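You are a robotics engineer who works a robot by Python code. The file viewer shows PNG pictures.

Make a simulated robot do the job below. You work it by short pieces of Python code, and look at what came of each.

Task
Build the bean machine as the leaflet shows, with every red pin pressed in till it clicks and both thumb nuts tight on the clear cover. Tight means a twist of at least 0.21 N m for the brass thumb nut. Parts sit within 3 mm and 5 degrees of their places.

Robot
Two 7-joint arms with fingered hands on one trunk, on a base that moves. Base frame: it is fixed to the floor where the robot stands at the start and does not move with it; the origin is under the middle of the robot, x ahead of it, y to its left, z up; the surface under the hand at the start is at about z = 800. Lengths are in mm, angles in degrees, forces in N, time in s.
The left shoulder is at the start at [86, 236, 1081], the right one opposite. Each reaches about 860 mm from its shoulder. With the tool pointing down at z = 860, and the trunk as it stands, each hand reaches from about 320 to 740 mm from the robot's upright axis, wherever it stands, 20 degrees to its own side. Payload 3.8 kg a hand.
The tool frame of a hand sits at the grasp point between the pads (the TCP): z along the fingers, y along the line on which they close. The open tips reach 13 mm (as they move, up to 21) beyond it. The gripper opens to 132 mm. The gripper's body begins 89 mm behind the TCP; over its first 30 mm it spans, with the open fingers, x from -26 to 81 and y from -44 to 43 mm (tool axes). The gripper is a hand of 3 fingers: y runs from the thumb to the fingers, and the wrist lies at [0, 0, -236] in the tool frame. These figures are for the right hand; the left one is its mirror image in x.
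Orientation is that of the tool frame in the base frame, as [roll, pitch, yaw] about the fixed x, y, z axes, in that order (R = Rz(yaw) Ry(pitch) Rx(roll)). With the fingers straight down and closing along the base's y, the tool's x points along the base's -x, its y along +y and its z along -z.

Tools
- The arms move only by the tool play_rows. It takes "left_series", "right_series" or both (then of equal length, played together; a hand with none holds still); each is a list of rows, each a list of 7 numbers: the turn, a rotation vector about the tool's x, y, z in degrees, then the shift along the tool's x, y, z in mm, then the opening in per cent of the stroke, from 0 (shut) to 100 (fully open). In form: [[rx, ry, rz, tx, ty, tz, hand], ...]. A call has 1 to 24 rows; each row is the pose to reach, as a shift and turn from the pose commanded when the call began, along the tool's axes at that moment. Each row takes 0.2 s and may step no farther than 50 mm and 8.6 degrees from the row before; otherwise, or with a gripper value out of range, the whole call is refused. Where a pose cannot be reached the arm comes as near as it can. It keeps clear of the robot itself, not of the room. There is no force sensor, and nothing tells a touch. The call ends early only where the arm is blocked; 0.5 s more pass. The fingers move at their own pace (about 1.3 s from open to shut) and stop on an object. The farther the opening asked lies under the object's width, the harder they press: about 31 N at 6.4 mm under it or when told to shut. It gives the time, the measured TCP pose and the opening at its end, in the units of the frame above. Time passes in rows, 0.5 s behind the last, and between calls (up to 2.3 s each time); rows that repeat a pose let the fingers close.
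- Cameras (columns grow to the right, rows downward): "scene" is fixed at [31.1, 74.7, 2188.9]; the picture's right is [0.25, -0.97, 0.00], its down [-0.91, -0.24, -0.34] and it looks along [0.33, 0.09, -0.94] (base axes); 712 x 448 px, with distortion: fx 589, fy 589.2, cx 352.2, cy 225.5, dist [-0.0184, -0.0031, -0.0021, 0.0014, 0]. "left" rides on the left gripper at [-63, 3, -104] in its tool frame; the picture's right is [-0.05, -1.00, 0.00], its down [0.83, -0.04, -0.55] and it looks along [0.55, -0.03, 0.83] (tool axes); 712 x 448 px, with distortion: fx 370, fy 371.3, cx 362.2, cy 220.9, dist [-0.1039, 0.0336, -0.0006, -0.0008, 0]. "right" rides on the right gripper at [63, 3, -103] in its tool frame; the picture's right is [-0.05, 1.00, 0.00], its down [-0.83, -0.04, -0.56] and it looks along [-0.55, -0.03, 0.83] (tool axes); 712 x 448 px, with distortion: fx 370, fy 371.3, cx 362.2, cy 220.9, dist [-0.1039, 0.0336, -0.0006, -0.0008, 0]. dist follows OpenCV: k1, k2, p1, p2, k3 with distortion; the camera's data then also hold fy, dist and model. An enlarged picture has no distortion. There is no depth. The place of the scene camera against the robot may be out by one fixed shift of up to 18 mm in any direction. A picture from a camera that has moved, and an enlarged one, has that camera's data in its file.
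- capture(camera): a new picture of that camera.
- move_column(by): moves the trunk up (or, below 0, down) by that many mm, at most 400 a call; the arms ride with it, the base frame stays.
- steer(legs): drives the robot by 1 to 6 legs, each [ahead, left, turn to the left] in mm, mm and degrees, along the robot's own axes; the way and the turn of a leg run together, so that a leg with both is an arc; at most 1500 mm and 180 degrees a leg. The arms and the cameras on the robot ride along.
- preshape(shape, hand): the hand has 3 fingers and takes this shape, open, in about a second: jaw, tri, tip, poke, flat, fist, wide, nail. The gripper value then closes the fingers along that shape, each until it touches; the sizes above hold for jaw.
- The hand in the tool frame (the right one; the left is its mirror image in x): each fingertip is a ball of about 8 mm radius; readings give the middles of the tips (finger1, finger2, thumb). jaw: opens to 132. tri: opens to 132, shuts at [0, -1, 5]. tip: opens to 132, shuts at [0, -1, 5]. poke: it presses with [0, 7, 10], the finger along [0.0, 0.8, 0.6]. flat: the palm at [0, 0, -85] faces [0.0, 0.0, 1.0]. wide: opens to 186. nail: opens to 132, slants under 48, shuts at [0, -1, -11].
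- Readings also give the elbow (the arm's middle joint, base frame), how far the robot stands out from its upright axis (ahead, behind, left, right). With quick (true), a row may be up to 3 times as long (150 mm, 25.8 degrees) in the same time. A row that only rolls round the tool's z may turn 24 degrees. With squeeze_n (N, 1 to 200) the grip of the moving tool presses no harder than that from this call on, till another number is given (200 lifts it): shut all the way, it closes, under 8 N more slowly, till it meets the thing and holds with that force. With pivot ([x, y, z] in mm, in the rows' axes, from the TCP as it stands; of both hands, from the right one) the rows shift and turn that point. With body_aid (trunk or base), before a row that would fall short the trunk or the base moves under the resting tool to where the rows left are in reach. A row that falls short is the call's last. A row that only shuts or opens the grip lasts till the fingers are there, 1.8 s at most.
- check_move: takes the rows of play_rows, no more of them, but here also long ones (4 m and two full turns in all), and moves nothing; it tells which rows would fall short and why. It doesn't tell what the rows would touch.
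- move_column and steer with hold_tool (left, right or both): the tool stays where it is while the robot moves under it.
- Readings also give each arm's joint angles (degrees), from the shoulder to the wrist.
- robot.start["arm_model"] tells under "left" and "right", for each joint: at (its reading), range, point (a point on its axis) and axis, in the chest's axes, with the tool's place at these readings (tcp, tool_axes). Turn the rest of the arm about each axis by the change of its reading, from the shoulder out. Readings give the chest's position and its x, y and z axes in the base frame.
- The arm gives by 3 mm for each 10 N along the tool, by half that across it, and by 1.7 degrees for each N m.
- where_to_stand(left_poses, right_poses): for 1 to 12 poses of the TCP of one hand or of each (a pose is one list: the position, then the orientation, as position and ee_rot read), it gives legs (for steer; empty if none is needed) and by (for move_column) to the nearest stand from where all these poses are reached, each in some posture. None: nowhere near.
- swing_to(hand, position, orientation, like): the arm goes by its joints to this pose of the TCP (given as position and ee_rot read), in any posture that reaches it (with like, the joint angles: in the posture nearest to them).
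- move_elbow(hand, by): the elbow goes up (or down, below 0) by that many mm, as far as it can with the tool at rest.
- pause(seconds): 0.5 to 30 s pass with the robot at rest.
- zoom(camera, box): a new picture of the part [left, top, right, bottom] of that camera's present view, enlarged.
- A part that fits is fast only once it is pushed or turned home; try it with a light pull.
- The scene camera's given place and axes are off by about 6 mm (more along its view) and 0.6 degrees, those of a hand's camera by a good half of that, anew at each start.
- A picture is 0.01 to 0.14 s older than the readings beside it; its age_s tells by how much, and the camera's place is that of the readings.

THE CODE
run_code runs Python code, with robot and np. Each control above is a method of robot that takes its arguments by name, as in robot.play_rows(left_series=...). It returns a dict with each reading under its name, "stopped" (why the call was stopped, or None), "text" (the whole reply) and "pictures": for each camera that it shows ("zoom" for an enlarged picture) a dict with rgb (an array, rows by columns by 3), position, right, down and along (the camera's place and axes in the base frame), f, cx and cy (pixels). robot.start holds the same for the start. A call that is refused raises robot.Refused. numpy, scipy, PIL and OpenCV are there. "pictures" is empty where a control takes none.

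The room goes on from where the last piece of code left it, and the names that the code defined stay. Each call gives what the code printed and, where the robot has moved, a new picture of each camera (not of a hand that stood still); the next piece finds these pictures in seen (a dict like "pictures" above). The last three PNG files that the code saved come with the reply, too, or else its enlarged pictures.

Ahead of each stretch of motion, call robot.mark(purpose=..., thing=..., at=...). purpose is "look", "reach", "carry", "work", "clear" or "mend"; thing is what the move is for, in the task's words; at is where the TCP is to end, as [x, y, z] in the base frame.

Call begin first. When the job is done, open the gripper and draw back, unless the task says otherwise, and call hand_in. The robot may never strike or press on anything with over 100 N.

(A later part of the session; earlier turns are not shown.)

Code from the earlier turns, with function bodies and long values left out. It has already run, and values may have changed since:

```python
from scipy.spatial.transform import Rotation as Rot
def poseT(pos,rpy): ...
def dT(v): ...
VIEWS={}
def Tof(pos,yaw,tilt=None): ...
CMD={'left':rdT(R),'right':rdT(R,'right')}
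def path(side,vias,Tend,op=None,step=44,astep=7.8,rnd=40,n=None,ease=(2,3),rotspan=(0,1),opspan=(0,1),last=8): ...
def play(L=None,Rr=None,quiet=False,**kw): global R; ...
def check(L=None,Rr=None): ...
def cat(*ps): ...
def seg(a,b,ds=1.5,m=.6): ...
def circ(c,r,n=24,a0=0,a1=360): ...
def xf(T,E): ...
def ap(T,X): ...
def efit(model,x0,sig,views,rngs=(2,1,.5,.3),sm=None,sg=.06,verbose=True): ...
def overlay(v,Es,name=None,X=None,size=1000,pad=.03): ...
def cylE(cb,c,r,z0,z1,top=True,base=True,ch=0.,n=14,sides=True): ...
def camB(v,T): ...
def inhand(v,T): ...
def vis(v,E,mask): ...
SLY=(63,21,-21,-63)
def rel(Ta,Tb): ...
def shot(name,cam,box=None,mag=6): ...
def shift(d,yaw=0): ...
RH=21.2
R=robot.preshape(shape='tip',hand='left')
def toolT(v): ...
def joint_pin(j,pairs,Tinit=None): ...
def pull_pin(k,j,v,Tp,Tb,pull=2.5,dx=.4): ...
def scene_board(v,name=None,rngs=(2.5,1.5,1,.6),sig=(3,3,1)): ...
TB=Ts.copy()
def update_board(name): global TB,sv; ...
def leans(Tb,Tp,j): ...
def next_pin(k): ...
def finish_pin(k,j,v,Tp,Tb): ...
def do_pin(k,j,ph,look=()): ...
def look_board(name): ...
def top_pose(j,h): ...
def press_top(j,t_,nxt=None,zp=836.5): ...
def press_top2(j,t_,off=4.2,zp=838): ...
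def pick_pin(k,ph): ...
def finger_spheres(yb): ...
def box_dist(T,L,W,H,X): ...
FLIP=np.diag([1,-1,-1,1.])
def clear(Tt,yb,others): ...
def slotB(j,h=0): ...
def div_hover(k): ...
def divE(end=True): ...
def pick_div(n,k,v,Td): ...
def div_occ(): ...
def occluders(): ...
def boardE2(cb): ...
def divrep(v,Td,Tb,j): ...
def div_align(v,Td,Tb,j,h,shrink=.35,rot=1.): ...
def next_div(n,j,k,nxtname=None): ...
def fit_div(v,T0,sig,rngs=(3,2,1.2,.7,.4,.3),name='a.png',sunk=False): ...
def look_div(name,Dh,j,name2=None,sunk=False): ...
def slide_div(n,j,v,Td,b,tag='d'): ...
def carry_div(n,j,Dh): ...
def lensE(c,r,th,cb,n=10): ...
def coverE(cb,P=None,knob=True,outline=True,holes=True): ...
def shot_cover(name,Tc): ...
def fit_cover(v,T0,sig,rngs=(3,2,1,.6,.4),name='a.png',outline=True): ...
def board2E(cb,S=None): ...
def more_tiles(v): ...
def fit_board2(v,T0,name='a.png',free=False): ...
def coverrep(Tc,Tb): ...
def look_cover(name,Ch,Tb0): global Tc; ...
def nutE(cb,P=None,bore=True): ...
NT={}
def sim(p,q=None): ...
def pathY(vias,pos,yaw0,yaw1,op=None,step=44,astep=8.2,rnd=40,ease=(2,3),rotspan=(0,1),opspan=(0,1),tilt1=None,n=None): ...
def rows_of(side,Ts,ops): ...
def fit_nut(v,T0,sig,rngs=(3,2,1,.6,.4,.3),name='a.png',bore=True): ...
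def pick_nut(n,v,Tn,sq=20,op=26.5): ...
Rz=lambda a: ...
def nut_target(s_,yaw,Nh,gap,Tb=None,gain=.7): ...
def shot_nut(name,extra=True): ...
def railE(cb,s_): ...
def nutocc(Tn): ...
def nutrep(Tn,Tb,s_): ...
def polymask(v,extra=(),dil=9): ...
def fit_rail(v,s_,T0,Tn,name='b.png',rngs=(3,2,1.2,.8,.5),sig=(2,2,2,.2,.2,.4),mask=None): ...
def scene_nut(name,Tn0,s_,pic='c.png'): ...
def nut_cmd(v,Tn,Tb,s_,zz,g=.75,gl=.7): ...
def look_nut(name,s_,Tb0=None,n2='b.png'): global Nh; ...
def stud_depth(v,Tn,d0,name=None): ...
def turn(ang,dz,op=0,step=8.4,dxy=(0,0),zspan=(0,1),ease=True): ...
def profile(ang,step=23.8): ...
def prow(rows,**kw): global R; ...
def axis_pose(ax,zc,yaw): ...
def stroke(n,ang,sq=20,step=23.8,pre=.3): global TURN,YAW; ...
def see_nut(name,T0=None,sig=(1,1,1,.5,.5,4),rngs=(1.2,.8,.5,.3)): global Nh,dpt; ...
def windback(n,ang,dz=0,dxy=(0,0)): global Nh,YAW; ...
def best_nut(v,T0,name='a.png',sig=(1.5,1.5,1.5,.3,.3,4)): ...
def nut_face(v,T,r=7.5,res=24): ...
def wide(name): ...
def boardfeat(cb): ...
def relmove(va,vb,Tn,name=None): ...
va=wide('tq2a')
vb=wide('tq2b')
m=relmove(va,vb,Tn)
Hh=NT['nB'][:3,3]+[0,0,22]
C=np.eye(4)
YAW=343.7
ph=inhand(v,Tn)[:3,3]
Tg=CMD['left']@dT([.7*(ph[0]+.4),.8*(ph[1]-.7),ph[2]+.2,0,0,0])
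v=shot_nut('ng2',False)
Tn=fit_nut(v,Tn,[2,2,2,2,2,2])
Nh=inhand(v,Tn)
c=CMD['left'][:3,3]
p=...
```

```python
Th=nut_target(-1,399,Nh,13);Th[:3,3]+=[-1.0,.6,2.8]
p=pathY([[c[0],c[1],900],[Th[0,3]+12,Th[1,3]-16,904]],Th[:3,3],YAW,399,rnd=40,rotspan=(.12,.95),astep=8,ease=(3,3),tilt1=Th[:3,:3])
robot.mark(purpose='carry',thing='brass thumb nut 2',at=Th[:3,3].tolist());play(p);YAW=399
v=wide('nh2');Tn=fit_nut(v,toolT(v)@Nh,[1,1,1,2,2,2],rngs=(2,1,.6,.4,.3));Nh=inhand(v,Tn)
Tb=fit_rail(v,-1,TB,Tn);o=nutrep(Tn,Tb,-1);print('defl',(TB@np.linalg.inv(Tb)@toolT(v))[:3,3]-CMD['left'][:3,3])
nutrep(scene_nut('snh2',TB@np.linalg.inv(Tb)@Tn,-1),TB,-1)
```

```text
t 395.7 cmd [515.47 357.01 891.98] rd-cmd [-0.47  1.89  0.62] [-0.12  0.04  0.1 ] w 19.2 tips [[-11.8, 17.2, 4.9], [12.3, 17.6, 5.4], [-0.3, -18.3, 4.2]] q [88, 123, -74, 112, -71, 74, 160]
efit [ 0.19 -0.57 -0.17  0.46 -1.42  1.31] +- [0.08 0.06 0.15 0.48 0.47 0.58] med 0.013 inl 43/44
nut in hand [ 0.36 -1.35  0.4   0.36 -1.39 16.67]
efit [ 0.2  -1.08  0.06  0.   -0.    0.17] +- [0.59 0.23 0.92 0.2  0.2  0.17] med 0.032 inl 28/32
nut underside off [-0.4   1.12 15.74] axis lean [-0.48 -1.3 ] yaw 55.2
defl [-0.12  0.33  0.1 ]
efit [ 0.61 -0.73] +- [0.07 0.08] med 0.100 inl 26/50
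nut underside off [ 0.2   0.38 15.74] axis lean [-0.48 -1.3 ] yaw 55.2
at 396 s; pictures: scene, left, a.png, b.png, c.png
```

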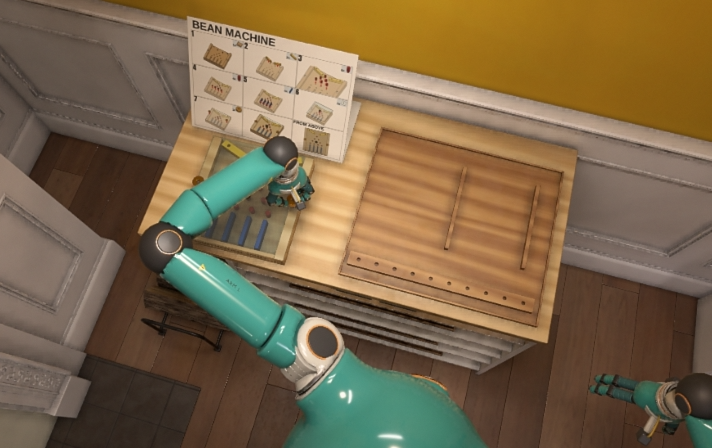

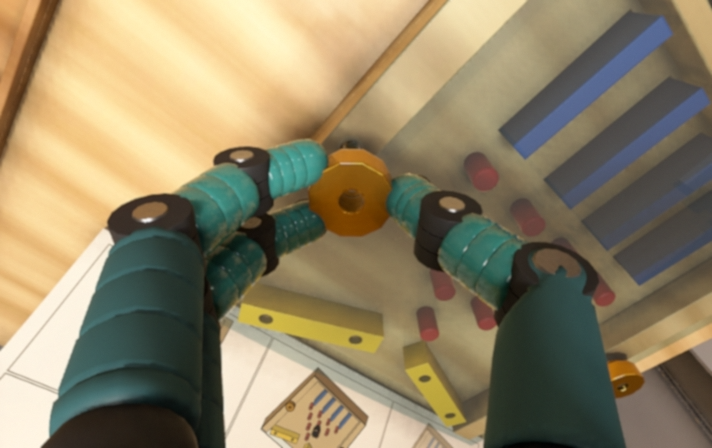

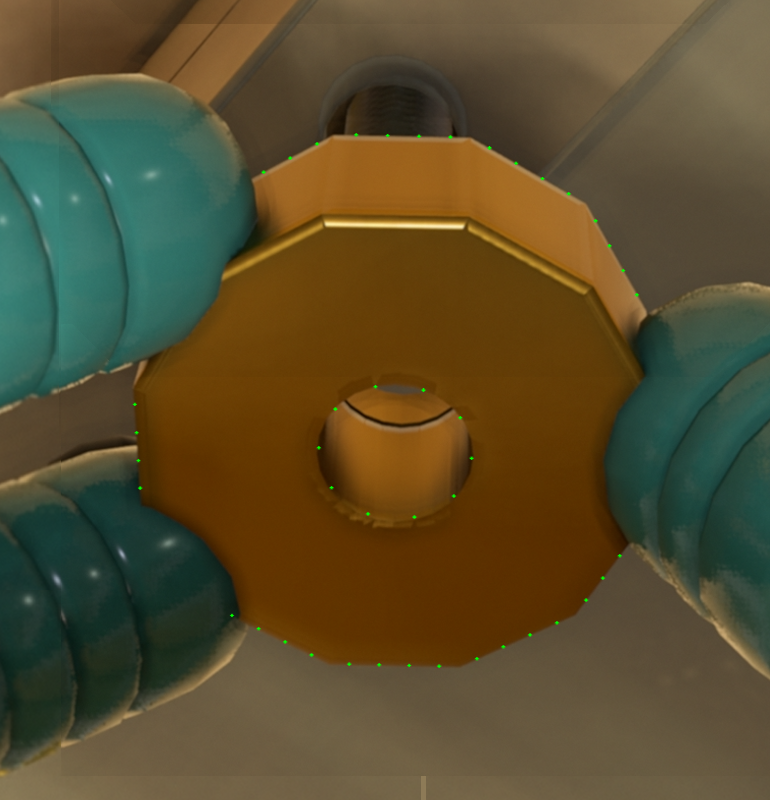

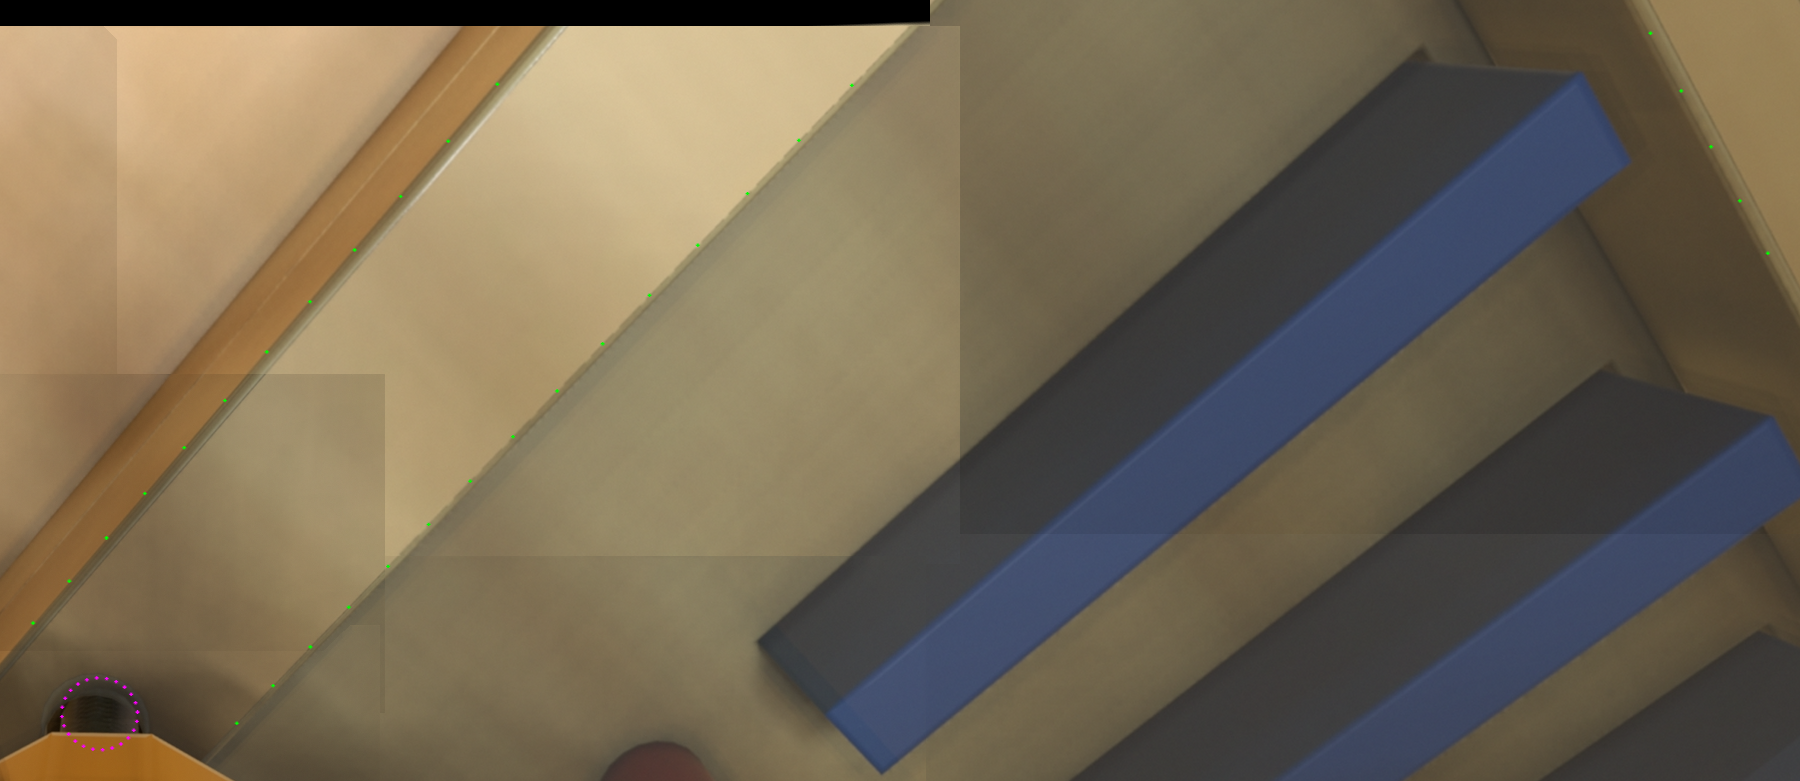

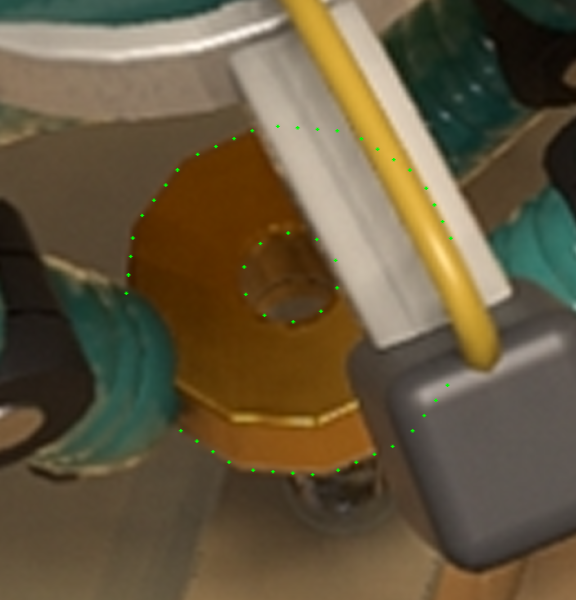

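```python
sb=VIEWS['sbd4'];DE=[]
for y in SLY:
    E0=np.vstack([seg([-37.8,d,0],[37.8,d,0],16) for d in(-5,5)]+[seg([x,-5,0],[x,5,0],5) for x in(-37.8,37.8)])
    x,_=efit(lambda x,v:xf(TB@dT([-89.95+x[0],y+x[1],20.8,0,0,x[2]]),E0),np.zeros(3),[1,1,1],[sb],rngs=(1,.6),verbose=False);DE.append(xf(dT([-89.95+x[0],y+x[1],20.8,0,0,x[2]]),E0));print(x)
GH=[]
for c_ in([121.3,88.8],[98.7,33.3],[98.7,-34.2],[121.3,-89.6]):
    x,_=efit(lambda x,v:xf(TB,circ([x[0],x[1],20.6],x[2],14)),[*c_,4.6],[1,1,.5],[sb],rngs=(1.2,.8,.5),verbose=False);GH.append(circ([x[0],x[1],20.6],x[2],14));print(x)
def allE(cb): return np.vstack([railE(cb,1)[:140],railE(cb,-1)[:140]]+DE+GH)
def fit_all(v,s_,T0,Tn,name='b.png',rngs=(2.5,1.5,1,.6,.4)):
    S=dT([-1.9,s_*123.45,RH,0,0,0]);Si=np.linalg.inv(S);E=allE(camB(v,T0));E=E[vis(v,xf(T0,E),polymask(v,[nutocc(Tn)]))]
    x,sd=efit(lambda x,v:xf(T0@S@dT(x)@Si,E),np.zeros(6),(2,2,2,.25,.25,.4),[v],rngs=rngs,sg=.15,sm=2.);T=T0@S@dT(x)@Si
    if name: overlay(v,[xf(T,E),xf(T,circ([-1.9,s_*123.45,RH],3.2,24))],name,size=1700,pad=.02)
    return T
v.add([178,300,356,412]);v.add([330,320,508,432])
Tb=fit_all(v,-1,TB,Tn);o=nutrep(Tn,Tb,-1);print('defl',(TB@np.linalg.inv(Tb)@toolT(v))[:3,3]-CMD['left'][:3,3])
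nutrep(scene_nut('snh2',TB@np.linalg.inv(Tb)@Tn,-1,None),TB,-1)
c=ap(Tb,[[-1.9,-123.45,RH]])[0];overlay(v,[xf(Tb,circ([-1.9,-123.45,RH],3.2,36)),xf(Tb,cylE(camB(v,Tb),[-1.9,-123.45],3.9,RH+1,RH+8,top=False,base=False))],'a.png',X=[c+[10,10,0],c-[10,10,0],c+[10,-10,0],c-[10,-10,0]],size=600,pad=.01);
```

```text
[ 0.05  0.55 -0.04]
[ 0.76 -0.04 -0.17]
[0.78 0.16 0.09]
[ 0.88  0.49 -0.24]
[121.44  89.2    4.51]
[99.02 33.59  4.51]
[ 98.94 -34.1    4.54]
[121.68 -89.61   4.54]
efit [ 0.33 -1.05  0.68  0.04 -0.1   0.09] +- [0.11 0.07 0.13 0.04 0.04 0.04] med 0.078 inl 162/262
nut underside off [-0.48  1.11 15.13] axis lean [-0.38 -1.26] yaw 55.3
defl [-0.17  0.34 -0.51]
efit [ 0.9 -0.6] +- [0.07 0.08] med 0.101 inl 27/50
nut underside off [ 0.42  0.5  15.13] axis lean [-0.38 -1.26] yaw 55.3
at 396 s; pictures: b.png, a.png
```

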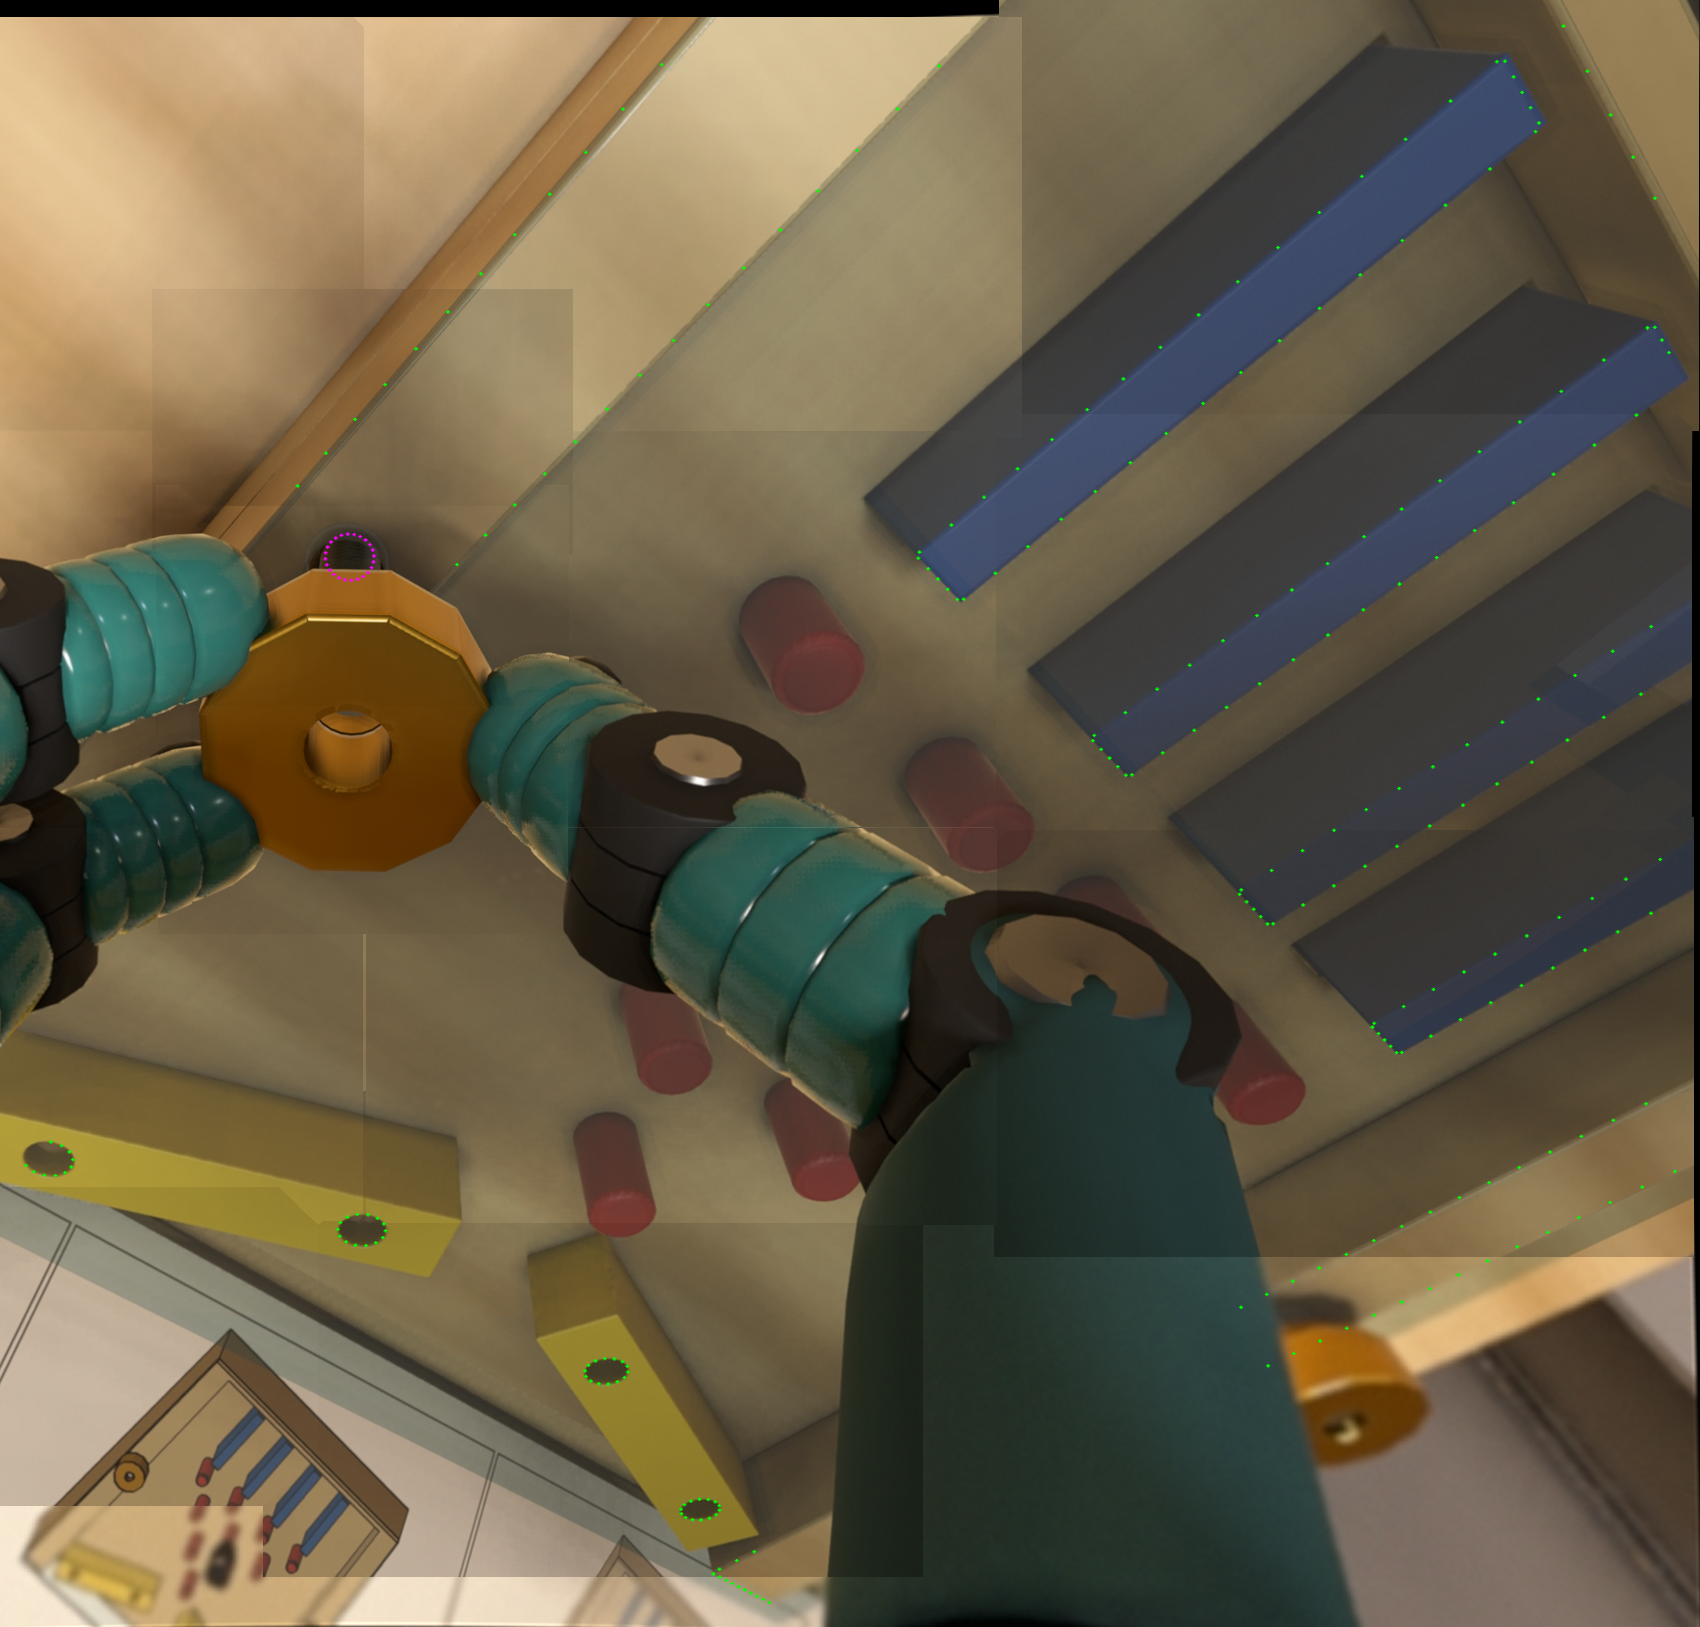

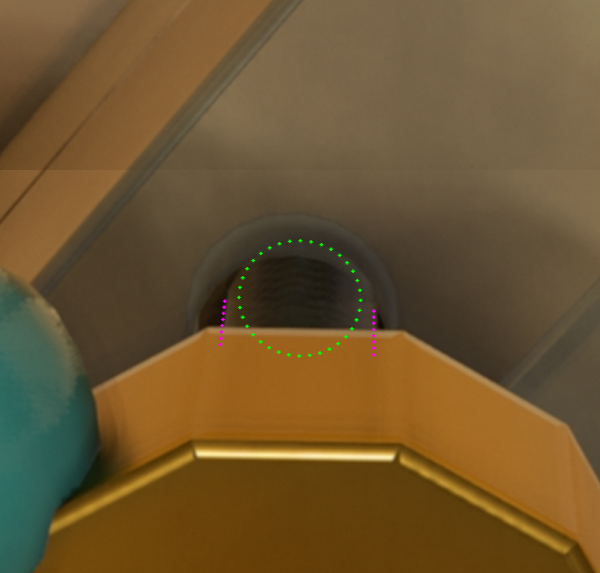

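```python
Tn_=Tb@dT([.25,-.15,0,0,0,0])@np.linalg.inv(Tb)@Tn
T1=nut_cmd(v,Tn_,Tb,-1,5.5,g=.8);rows=[T1]+[dT([0,0,-d,0,0,0])@T1 for d in(4,7,9.5)];print(rel(CMD['left'],T1))
robot.mark(purpose='carry',thing='brass thumb nut 2 onto its stud',at=rows[-1][:3,3].tolist())
play((rows,[0]*4))
def look2(name):
    global Nh
    v=wide(name);v.add([178,300,356,412]);v.add([330,320,508,432]);Tn=fit_nut(v,toolT(v)@Nh,[1,1,1,1.5,1.5,2],rngs=(1.5,1,.6,.4,.3));Nh=inhand(v,Tn);Tb=fit_all(v,-1,TB,Tn,None);v.o=nutrep(Tn,Tb,-1)
    v.defl=(TB@np.linalg.inv(Tb)@toolT(v))[:3,3]-CMD['left'][:3,3];print('defl',v.defl);return v,Tn,Tb
v,Tn,Tb=look2('nh2b')
```

```text
[-0.11  0.57  9.63 -0.52 -0.76  0.  ]
t 396.7 cmd [515.74 356.5  872.85] rd-cmd [-0.34 -0.5  -0.45] [-0.34  0.03  0.21] w 19.4 tips [[-11.8, 17.2, 4.9], [12.3, 17.6, 5.4], [-0.3, -18.3, 4.2]] q [86, 122, -76, 112, -71, 71, 159]
efit [ 0.06  0.    0.    0.2  -0.38  0.27] +- [0.08 0.06 0.15 0.45 0.43 0.58] med 0.009 inl 41/42
nut in hand [ 0.42 -1.33  0.4   0.55 -1.78 16.93]
efit [-0.13 -1.89  0.74 -0.11 -0.04  0.12] +- [0.14 0.08 0.17 0.06 0.05 0.05] med 0.084 inl 140/204
nut underside off [ 0.17 -0.29 -4.86] axis lean [-0.1  -0.82] yaw 55.5
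defl [ 0.26 -0.49 -1.38]
at 397 s; pictures: scene, left, a.png
```

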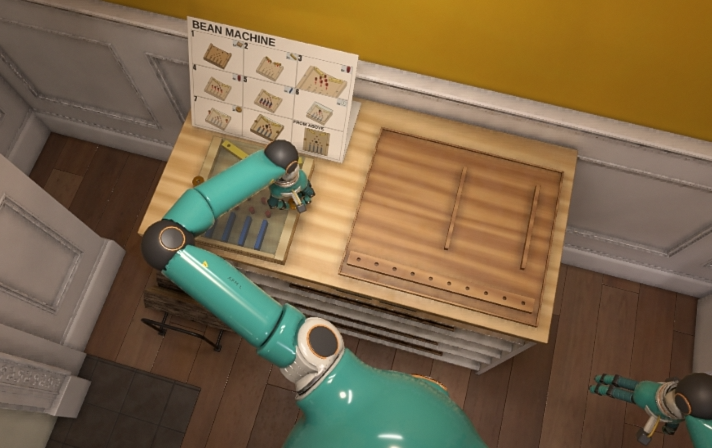

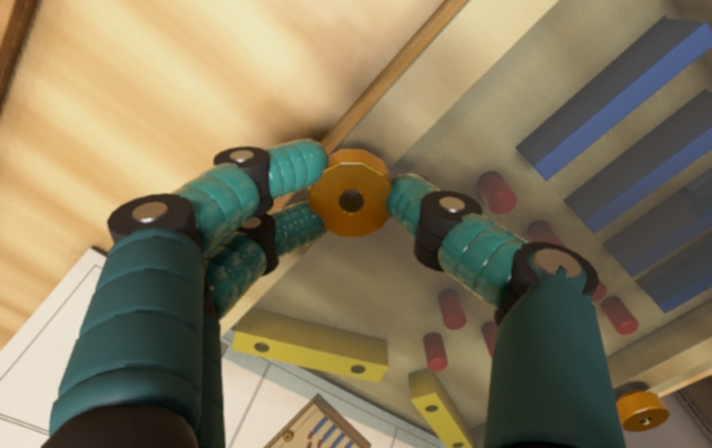

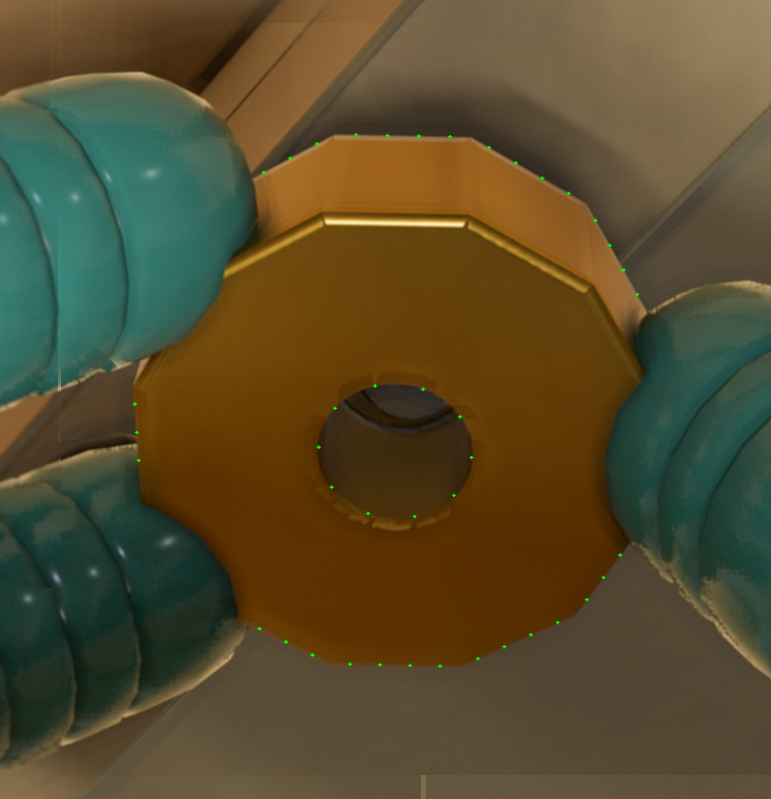

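```python
T1=nut_cmd(v,Tn,Tb,-1,-8.8-2.0,g=.5,gl=.6);robot.mark(purpose='carry',thing='brass thumb nut 2 onto its stud',at=T1[:3,3].tolist())
play(path('left',[],T1,n=3,ease=(0,1)));v,Tn,Tb=look2('nh2c');dpt=stud_depth(v,Tn,7.1,'c.png')
```

```text
t 397.7 cmd [515.68 356.79 866.91] rd-cmd [ 0.22 -0.49  1.39] [ 0.14 -0.16  0.21] w 19.4 tips [[-11.8, 17.2, 4.9], [12.3, 17.6, 5.4], [-0.3, -18.3, 4.2]] q [86, 122, -76, 112, -72, 70, 159]
efit [0.14 0.19 0.41 0.08 0.45 0.42] +- [0.08 0.06 0.15 0.46 0.44 0.59] med 0.011 inl 42/42
nut in hand [ 0.49 -1.12  0.82  0.62 -1.34 17.35]
efit [ 0.31 -1.23  1.26  0.07 -0.04  0.03] +- [0.14 0.09 0.17 0.06 0.05 0.05] med 0.093 inl 115/191
nut underside off [ 0.17  0.45 -8.56] axis lean [ 0.04 -0.41] yaw 56.0
defl [ 0.43 -0.14  0.45]
stud top under nut top 7.11 [-0.   -0.02]
at 398 s; pictures: scene, left, a.png, c.png
```

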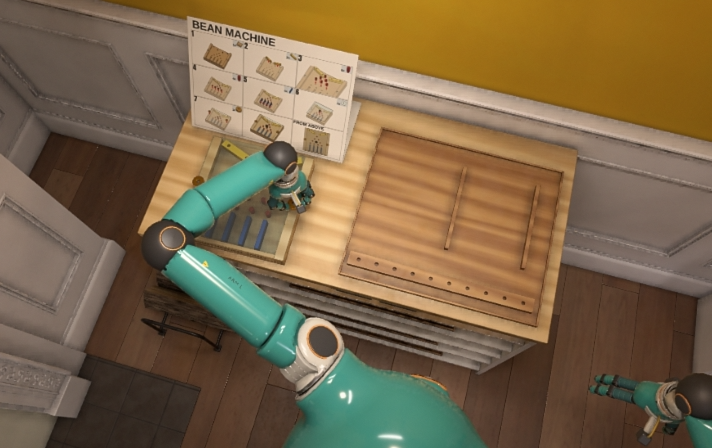

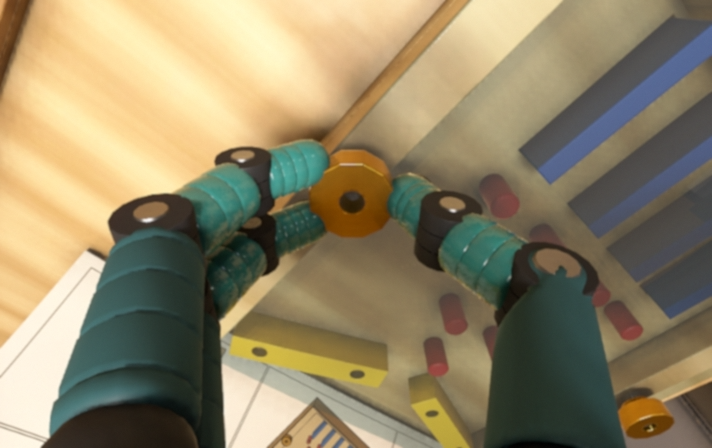

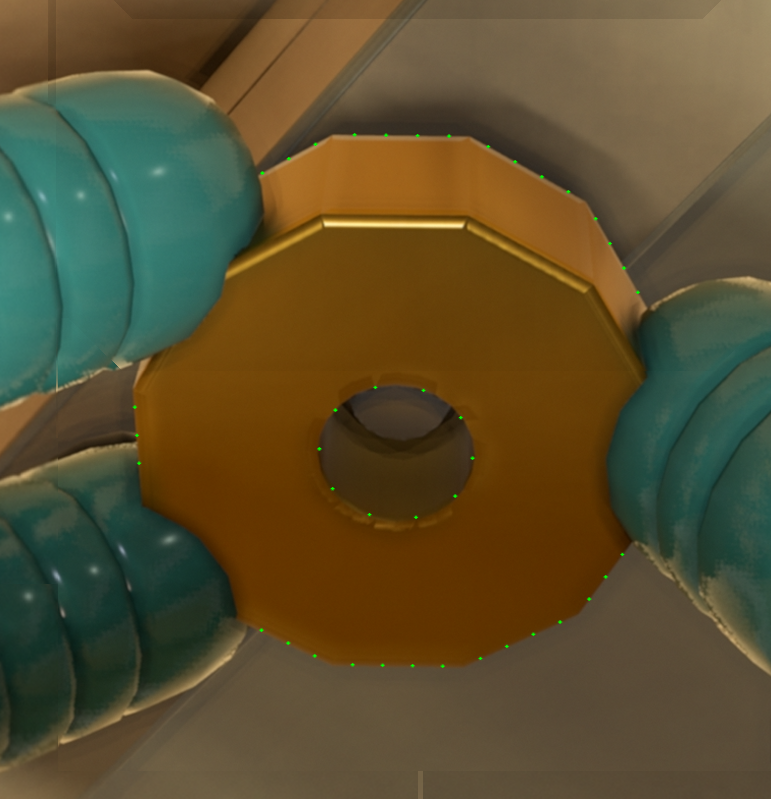

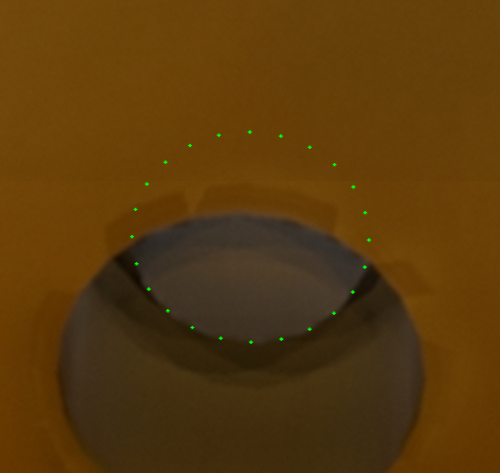

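```python
pv=(CMD['left']@Nh@dT([0,0,-5,0,0,0]))[:3,3];AX=pv[:2].copy();T0=CMD['left'].copy();print(AX,rel(np.eye(4),T0))
angs=np.cumsum([4,8,8,8,8,14,20]+[23.5]*9+[20,14,7]);print(angs[-1])
PV0=np.array([Nh[0,3],Nh[1,3],0.]);Ts=[]
rv=Rot.from_matrix(T0[:3,:3].T@Tof([0,0,0],YAW)[:3,:3]).as_rotvec();z0=(T0@[*PV0,1])[2]
for i,a in enumerate(angs):
    T=np.eye(4);T[:3,:3]=Rz(-a)@T0[:3,:3]@Rot.from_rotvec(rv*min(1,(i+1)/5)).as_matrix();T[:3,3]=np.r_[AX,z0-.8*a/360]-T[:3,:3]@PV0;Ts.append(T)
check((Ts,[0]*len(Ts)))
robot.mark(purpose='work',thing='screw down brass thumb nut 2',at=Ts[-1][:3,3].tolist())
try: play((Ts,[0]*len(Ts)));YAW-=angs[-1];TURN=angs[-1];dpt-=1.1;v,Tn=see_nut('n2t1',sig=(1,1,1,1,1,4))
except robot.Refused as e: print(e)
```

```text
[516.76 356.26] [515.68 356.79 866.91 179.2    1.11  38.99]
322.5
every row is in reach
left fingertips at the last pose, as now bent (base frame): [[531.0, 340.0, 860.0], [537.0, 363.0, 860.0], [499.0, 360.0, 861.0]]
t 401.9 cmd [515.56 356.05 866.2 ] rd-cmd [ 0.24 -0.15  1.4 ] [-0.36 -0.22  0.1 ] w 19.2 tips [[-12.4, 16.5, 5.8], [11.8, 17.3, 4.9], [-0.3, -18.3, 4.2]] q [96, 122, -85, 113, -75, 72, -162]
efit [-0.07  0.05  0.42 -0.05  0.49  1.32] +- [0.08 0.06 0.17 0.48 0.44 0.62] med 0.014 inl 38/40
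nut in hand [ 0.4  -1.09  1.24  0.55 -0.87 18.67]
stud top under nut top 5.46 [0.   0.01]
at 402 s; pictures: scene, left, a.png, c.png
```

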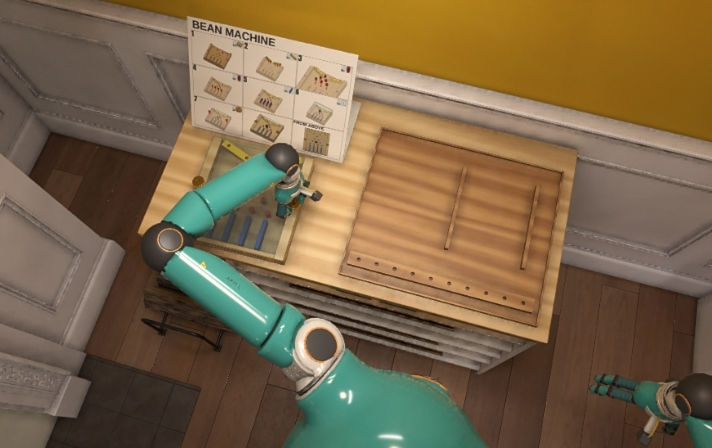

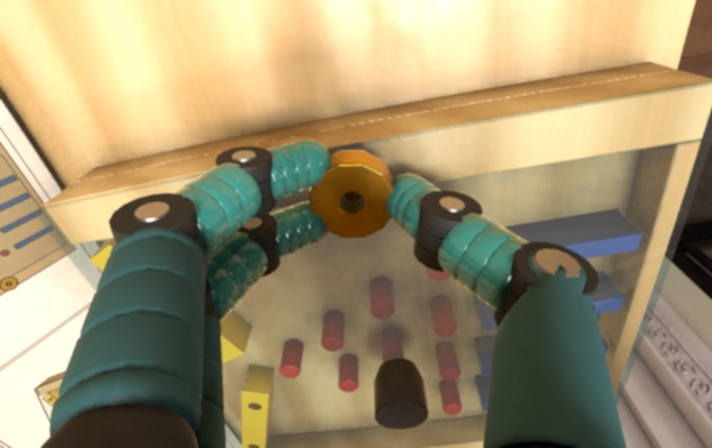

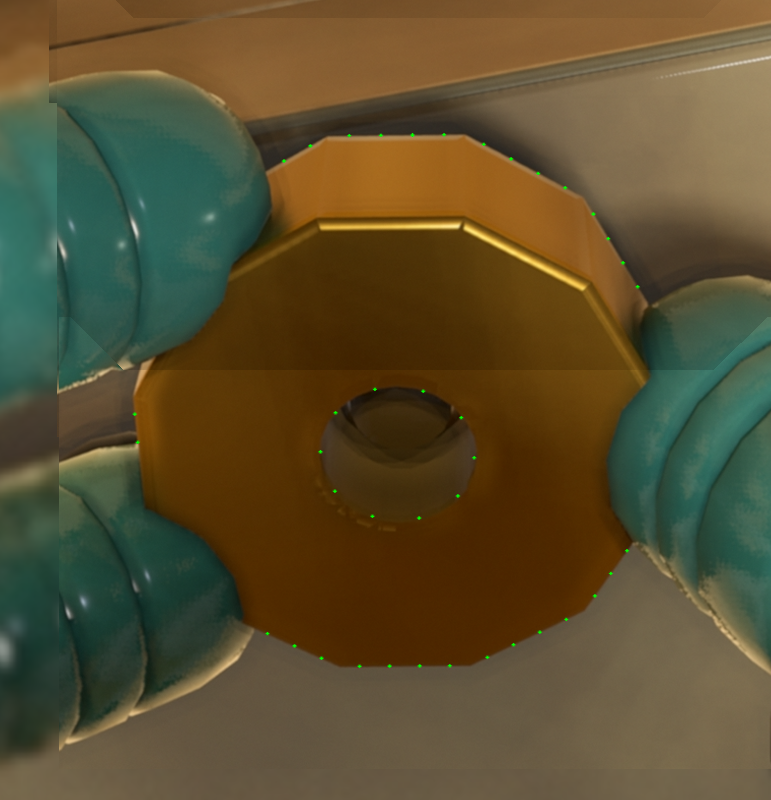

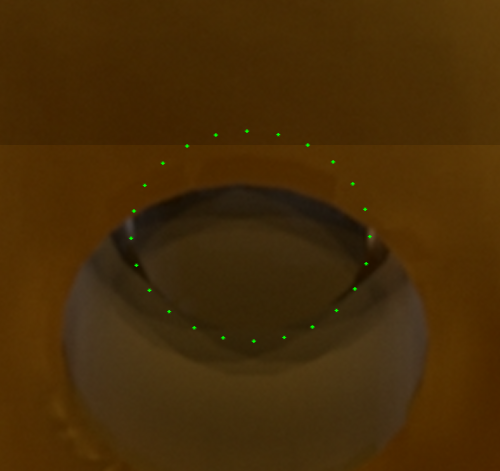

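```python
PV=np.array([.1,.9,0.]);dpt=6.0;TURN=321.2
def see2(name,pic='a.png'):
    global Nh,dpt
    v=shot_nut(name,False);Tn=best_nut(v,toolT(v)@Nh,pic);Nh=inhand(v,Tn);d=stud_depth(v,Tn,dpt,'c.png');return v,Tn
def windback(n,ang,dz=0,dxy=(0,0)):
    global YAW,Nh
    robot.mark(purpose='work',thing='regrip brass thumb nut %d'%n,at=shift([0,0,dz])[:3,3].tolist())
    prow([[0,0,0,0,0,0,27]]+[[0,0,-ang*a,dxy[0]*a,dxy[1]*a,-dz*min(1,3*a),27] for a in profile(ang)]);YAW+=ang
    e=rel(FLIP,Nh);Nh=FLIP@poseT([0,-.8,.6],[0,0,(e[5]-ang)%30])
try: windback(2,303.7,2.0)
except robot.Refused as e: print(e)
v,Tn=see2('n2r1')
```

```text
t 406.5 cmd [516.05 356.75 868.2 ] rd-cmd [ 0.55  0.15 -0.9 ] [-0.13  0.06  0.1 ] w 34.3 tips [[-11.3, 25.8, 6.2], [12.8, 26.2, 6.2], [0.1, -26.7, 3.4]] q [83, 122, -74, 112, -73, 70, 141]
nut in hand [ 0.76 -0.36  1.36 -0.05 -0.07 14.86] score 0.72 abs yaw 5.0
stud top under nut top 6.08 [0.   0.02]
at 406 s; pictures: scene, left, a.png, c.png
```

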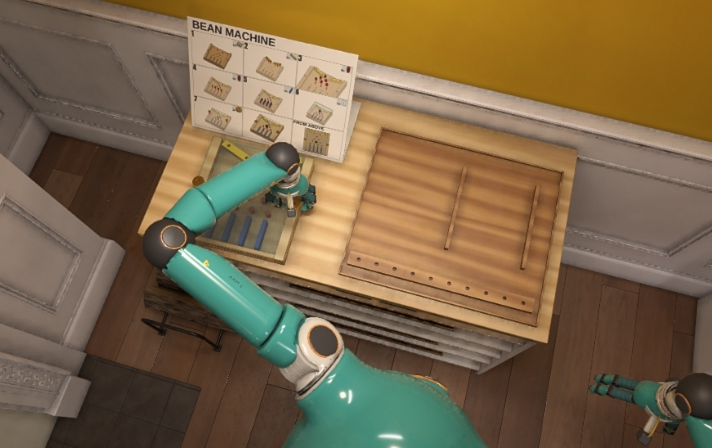

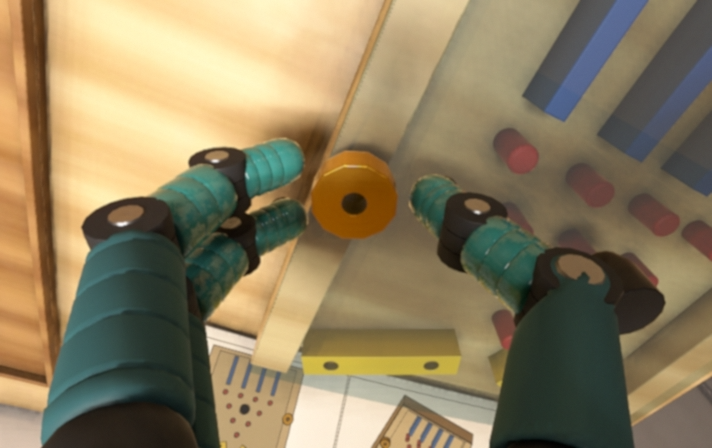

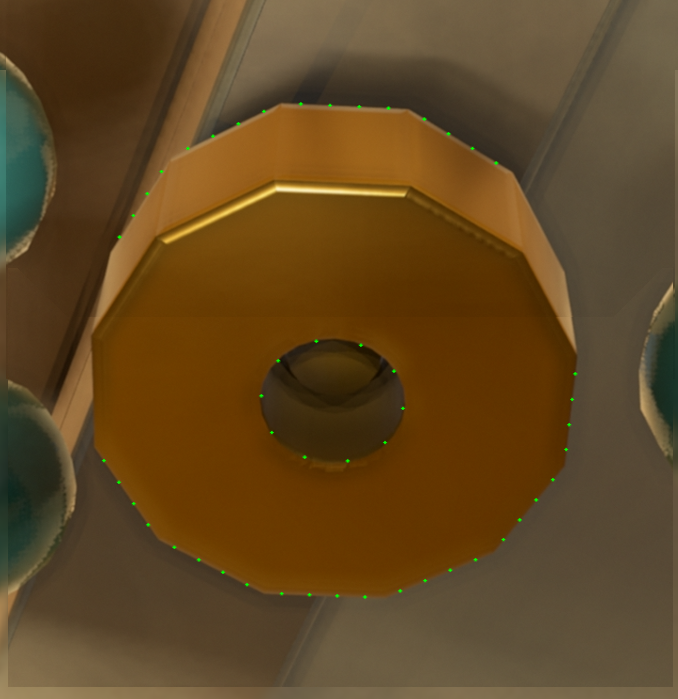

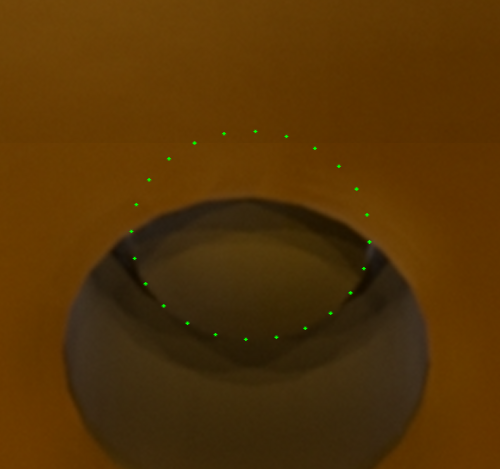

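```python
def cycle(k,ang=305):
    global dpt,TURN
    y0=rel(FLIP,Nh)[5];stroke(2,ang,pre=0);dpt-=ang/288;v,Tn=see2('n2t%d'%k);e=rel(FLIP,Nh);lag=(e[5]-y0+15)%30-15;TURN-=lag;print('lag %.1f total %.0f'%(lag,TURN))
    if abs(lag)>11: return False
    back=300+(e[5]-15+10)%30-10;windback(2,back,np.clip(e[2]-1.0,-.5,.8));v,Tn=see2('n2r%d'%k);e=rel(FLIP,Nh)
    return np.hypot(e[0]-.1,e[1]+.9)<1.6 and -.8<e[2]<2.2
ok=cycle(2)
if ok: ok=cycle(3)
print(ok);update_board('sbn8')
```

```text
t 410.7 cmd [515.56 356.07 867.14] rd-cmd [ 0.74 -0.57 -1.74] [ 0.  -0.  -0.3] w 19.7 tips [[-11.4, 15.4, 5.0], [11.6, 18.9, 5.0], [0.2, -18.3, 3.5]] q [96, 121, -85, 113, -75, 72, -163]
nut in hand [ 0.8  -0.52  1.99 -0.02 -0.06 16.42] score 0.79 abs yaw 1.3
stud top under nut top 4.45 [0. 0.]
lag 1.6 total 625
t 414.9 cmd [516.1  356.77 867.94] rd-cmd [ 2.3  -0.77 -3.14] [ 0.09 -0.29  0.18] w 35.7 tips [[-11.6, 25.7, 5.3], [12.1, 25.9, 5.3], [-0.4, -27.2, 4.3]] q [87, 121, -77, 113, -74, 70, 138]
nut in hand [-0.27 -0.38  1.22 -0.04 -0.04 14.54] score 0.73 abs yaw 1.3
stud top under nut top 5.00 [0.   0.03]
t 419.0 cmd [515.57 356.13 866.88] rd-cmd [ 0.83  1.17 -2.58] [ 0.13 -0.25  0.07] w 21.6 tips [[-11.3, 18.6, 4.6], [11.4, 17.2, 3.9], [0.5, -18.7, 4.3]] q [95, 121, -84, 113, -76, 72, -166]
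nut in hand [-0.56 -0.72  1.54 -0.01 -0.06 22.56] score 0.77 abs yaw 4.1
stud top under nut top 3.92 [-0.   -0.01]
lag 8.0 total 922
t 423.5 cmd [516.07 356.76 867.42] rd-cmd [ 1.43 -0.76 -1.62] [0.   0.   0.31] w 35.1 tips [[-11.9, 25.8, 6.8], [12.9, 24.9, 4.4], [-0.3, -26.7, 4.0]] q [87, 121, -77, 113, -74, 70, 141]
nut in hand [ 0.72 -0.34  0.35 -0.04 -0.05 14.41] score 0.72 abs yaw 4.0
stud top under nut top 3.95 [0.   0.03]
True
efit [-0.03 -0.1   0.1 ] +- [0.05 0.04 0.02] med 0.153 inl 57/139
board moved [-0.03 -0.1   0.1 ]
at 423 s; pictures: scene, a.png, c.png
```

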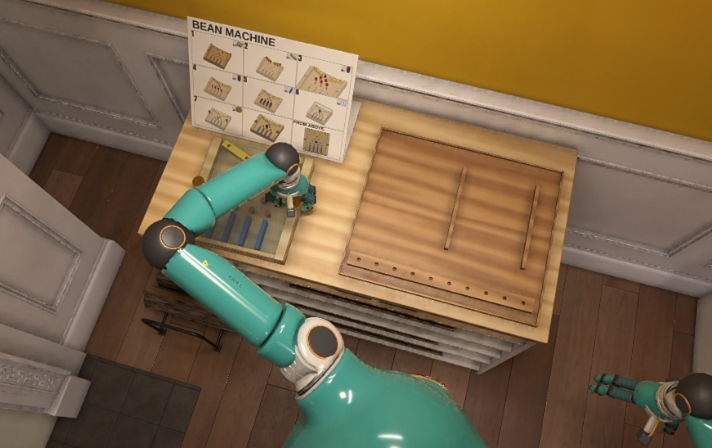

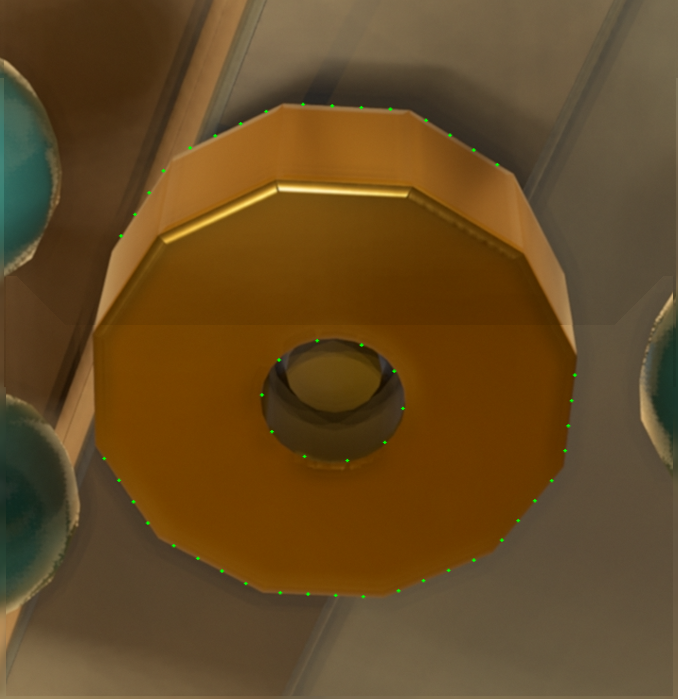

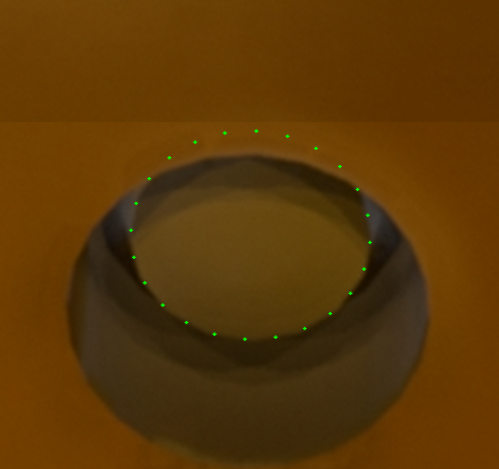

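```python
ok=cycle(4,304)
if ok:
    y0=rel(FLIP,Nh)[5];ang=1470-TURN;stroke(2,ang,sq=20,pre=0);dpt-=ang/288;v,Tn=see2('n2t5');lag=(rel(FLIP,Nh)[5]-y0+15)%30-15;TURN-=lag;print('lag %.1f total %.0f'%(lag,TURN));update_board('sbn9')
```

```text
t 427.5 cmd [515.56 356.07 866.36] rd-cmd [-0.76 -0.97 -1.76] [-0.22 -0.05  0.01] w 20.0 tips [[-11.7, 17.2, 5.2], [12.2, 17.6, 4.7], [-0.2, -17.7, 4.1]] q [92, 121, -82, 113, -75, 71, -163]
nut in hand [ 1.01 -0.79  1.02 -0.06 -0.08 19.38] score 0.79 abs yaw 4.7
stud top under nut top 2.91 [-0. -0.]
lag 5.0 total 1221
t 432.1 cmd [516.06 356.75 866.38] rd-cmd [ 0.54 -0.75 -1.18] [-0.32 -0.01  0.44] w 35.8 tips [[-12.1, 26.4, 5.8], [12.2, 26.2, 5.4], [-0.1, -27.0, 3.7]] q [86, 121, -77, 113, -73, 70, 141]
nut in hand [ 0.78 -0.05  0.35 -0.01 -0.07 14.6 ] score 0.71 abs yaw 4.5
stud top under nut top 2.90 [0.   0.02]
t 435.5 cmd [515.83 355.28 865.52] rd-cmd [ 2.67 -1.08 -1.22] [-0.5  -0.03 -0.21] w 21.4 tips [[-11.9, 16.3, 5.0], [11.2, 18.4, 5.3], [-0.4, -19.2, 4.3]] q [94, 121, -84, 113, -75, 71, -108]
nut in hand [ 1.75 -0.08  0.39 -0.01 -0.11 27.17] score 0.82 abs yaw 7.1
stud top under nut top 2.11 [0.   0.02]
lag 12.6 total 1457
efit [-0.03  0.04  0.02] +- [0.05 0.04 0.02] med 0.174 inl 54/133
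board moved [-0.03  0.04  0.02]
at 435 s; pictures: scene, left, a.png, c.png
```

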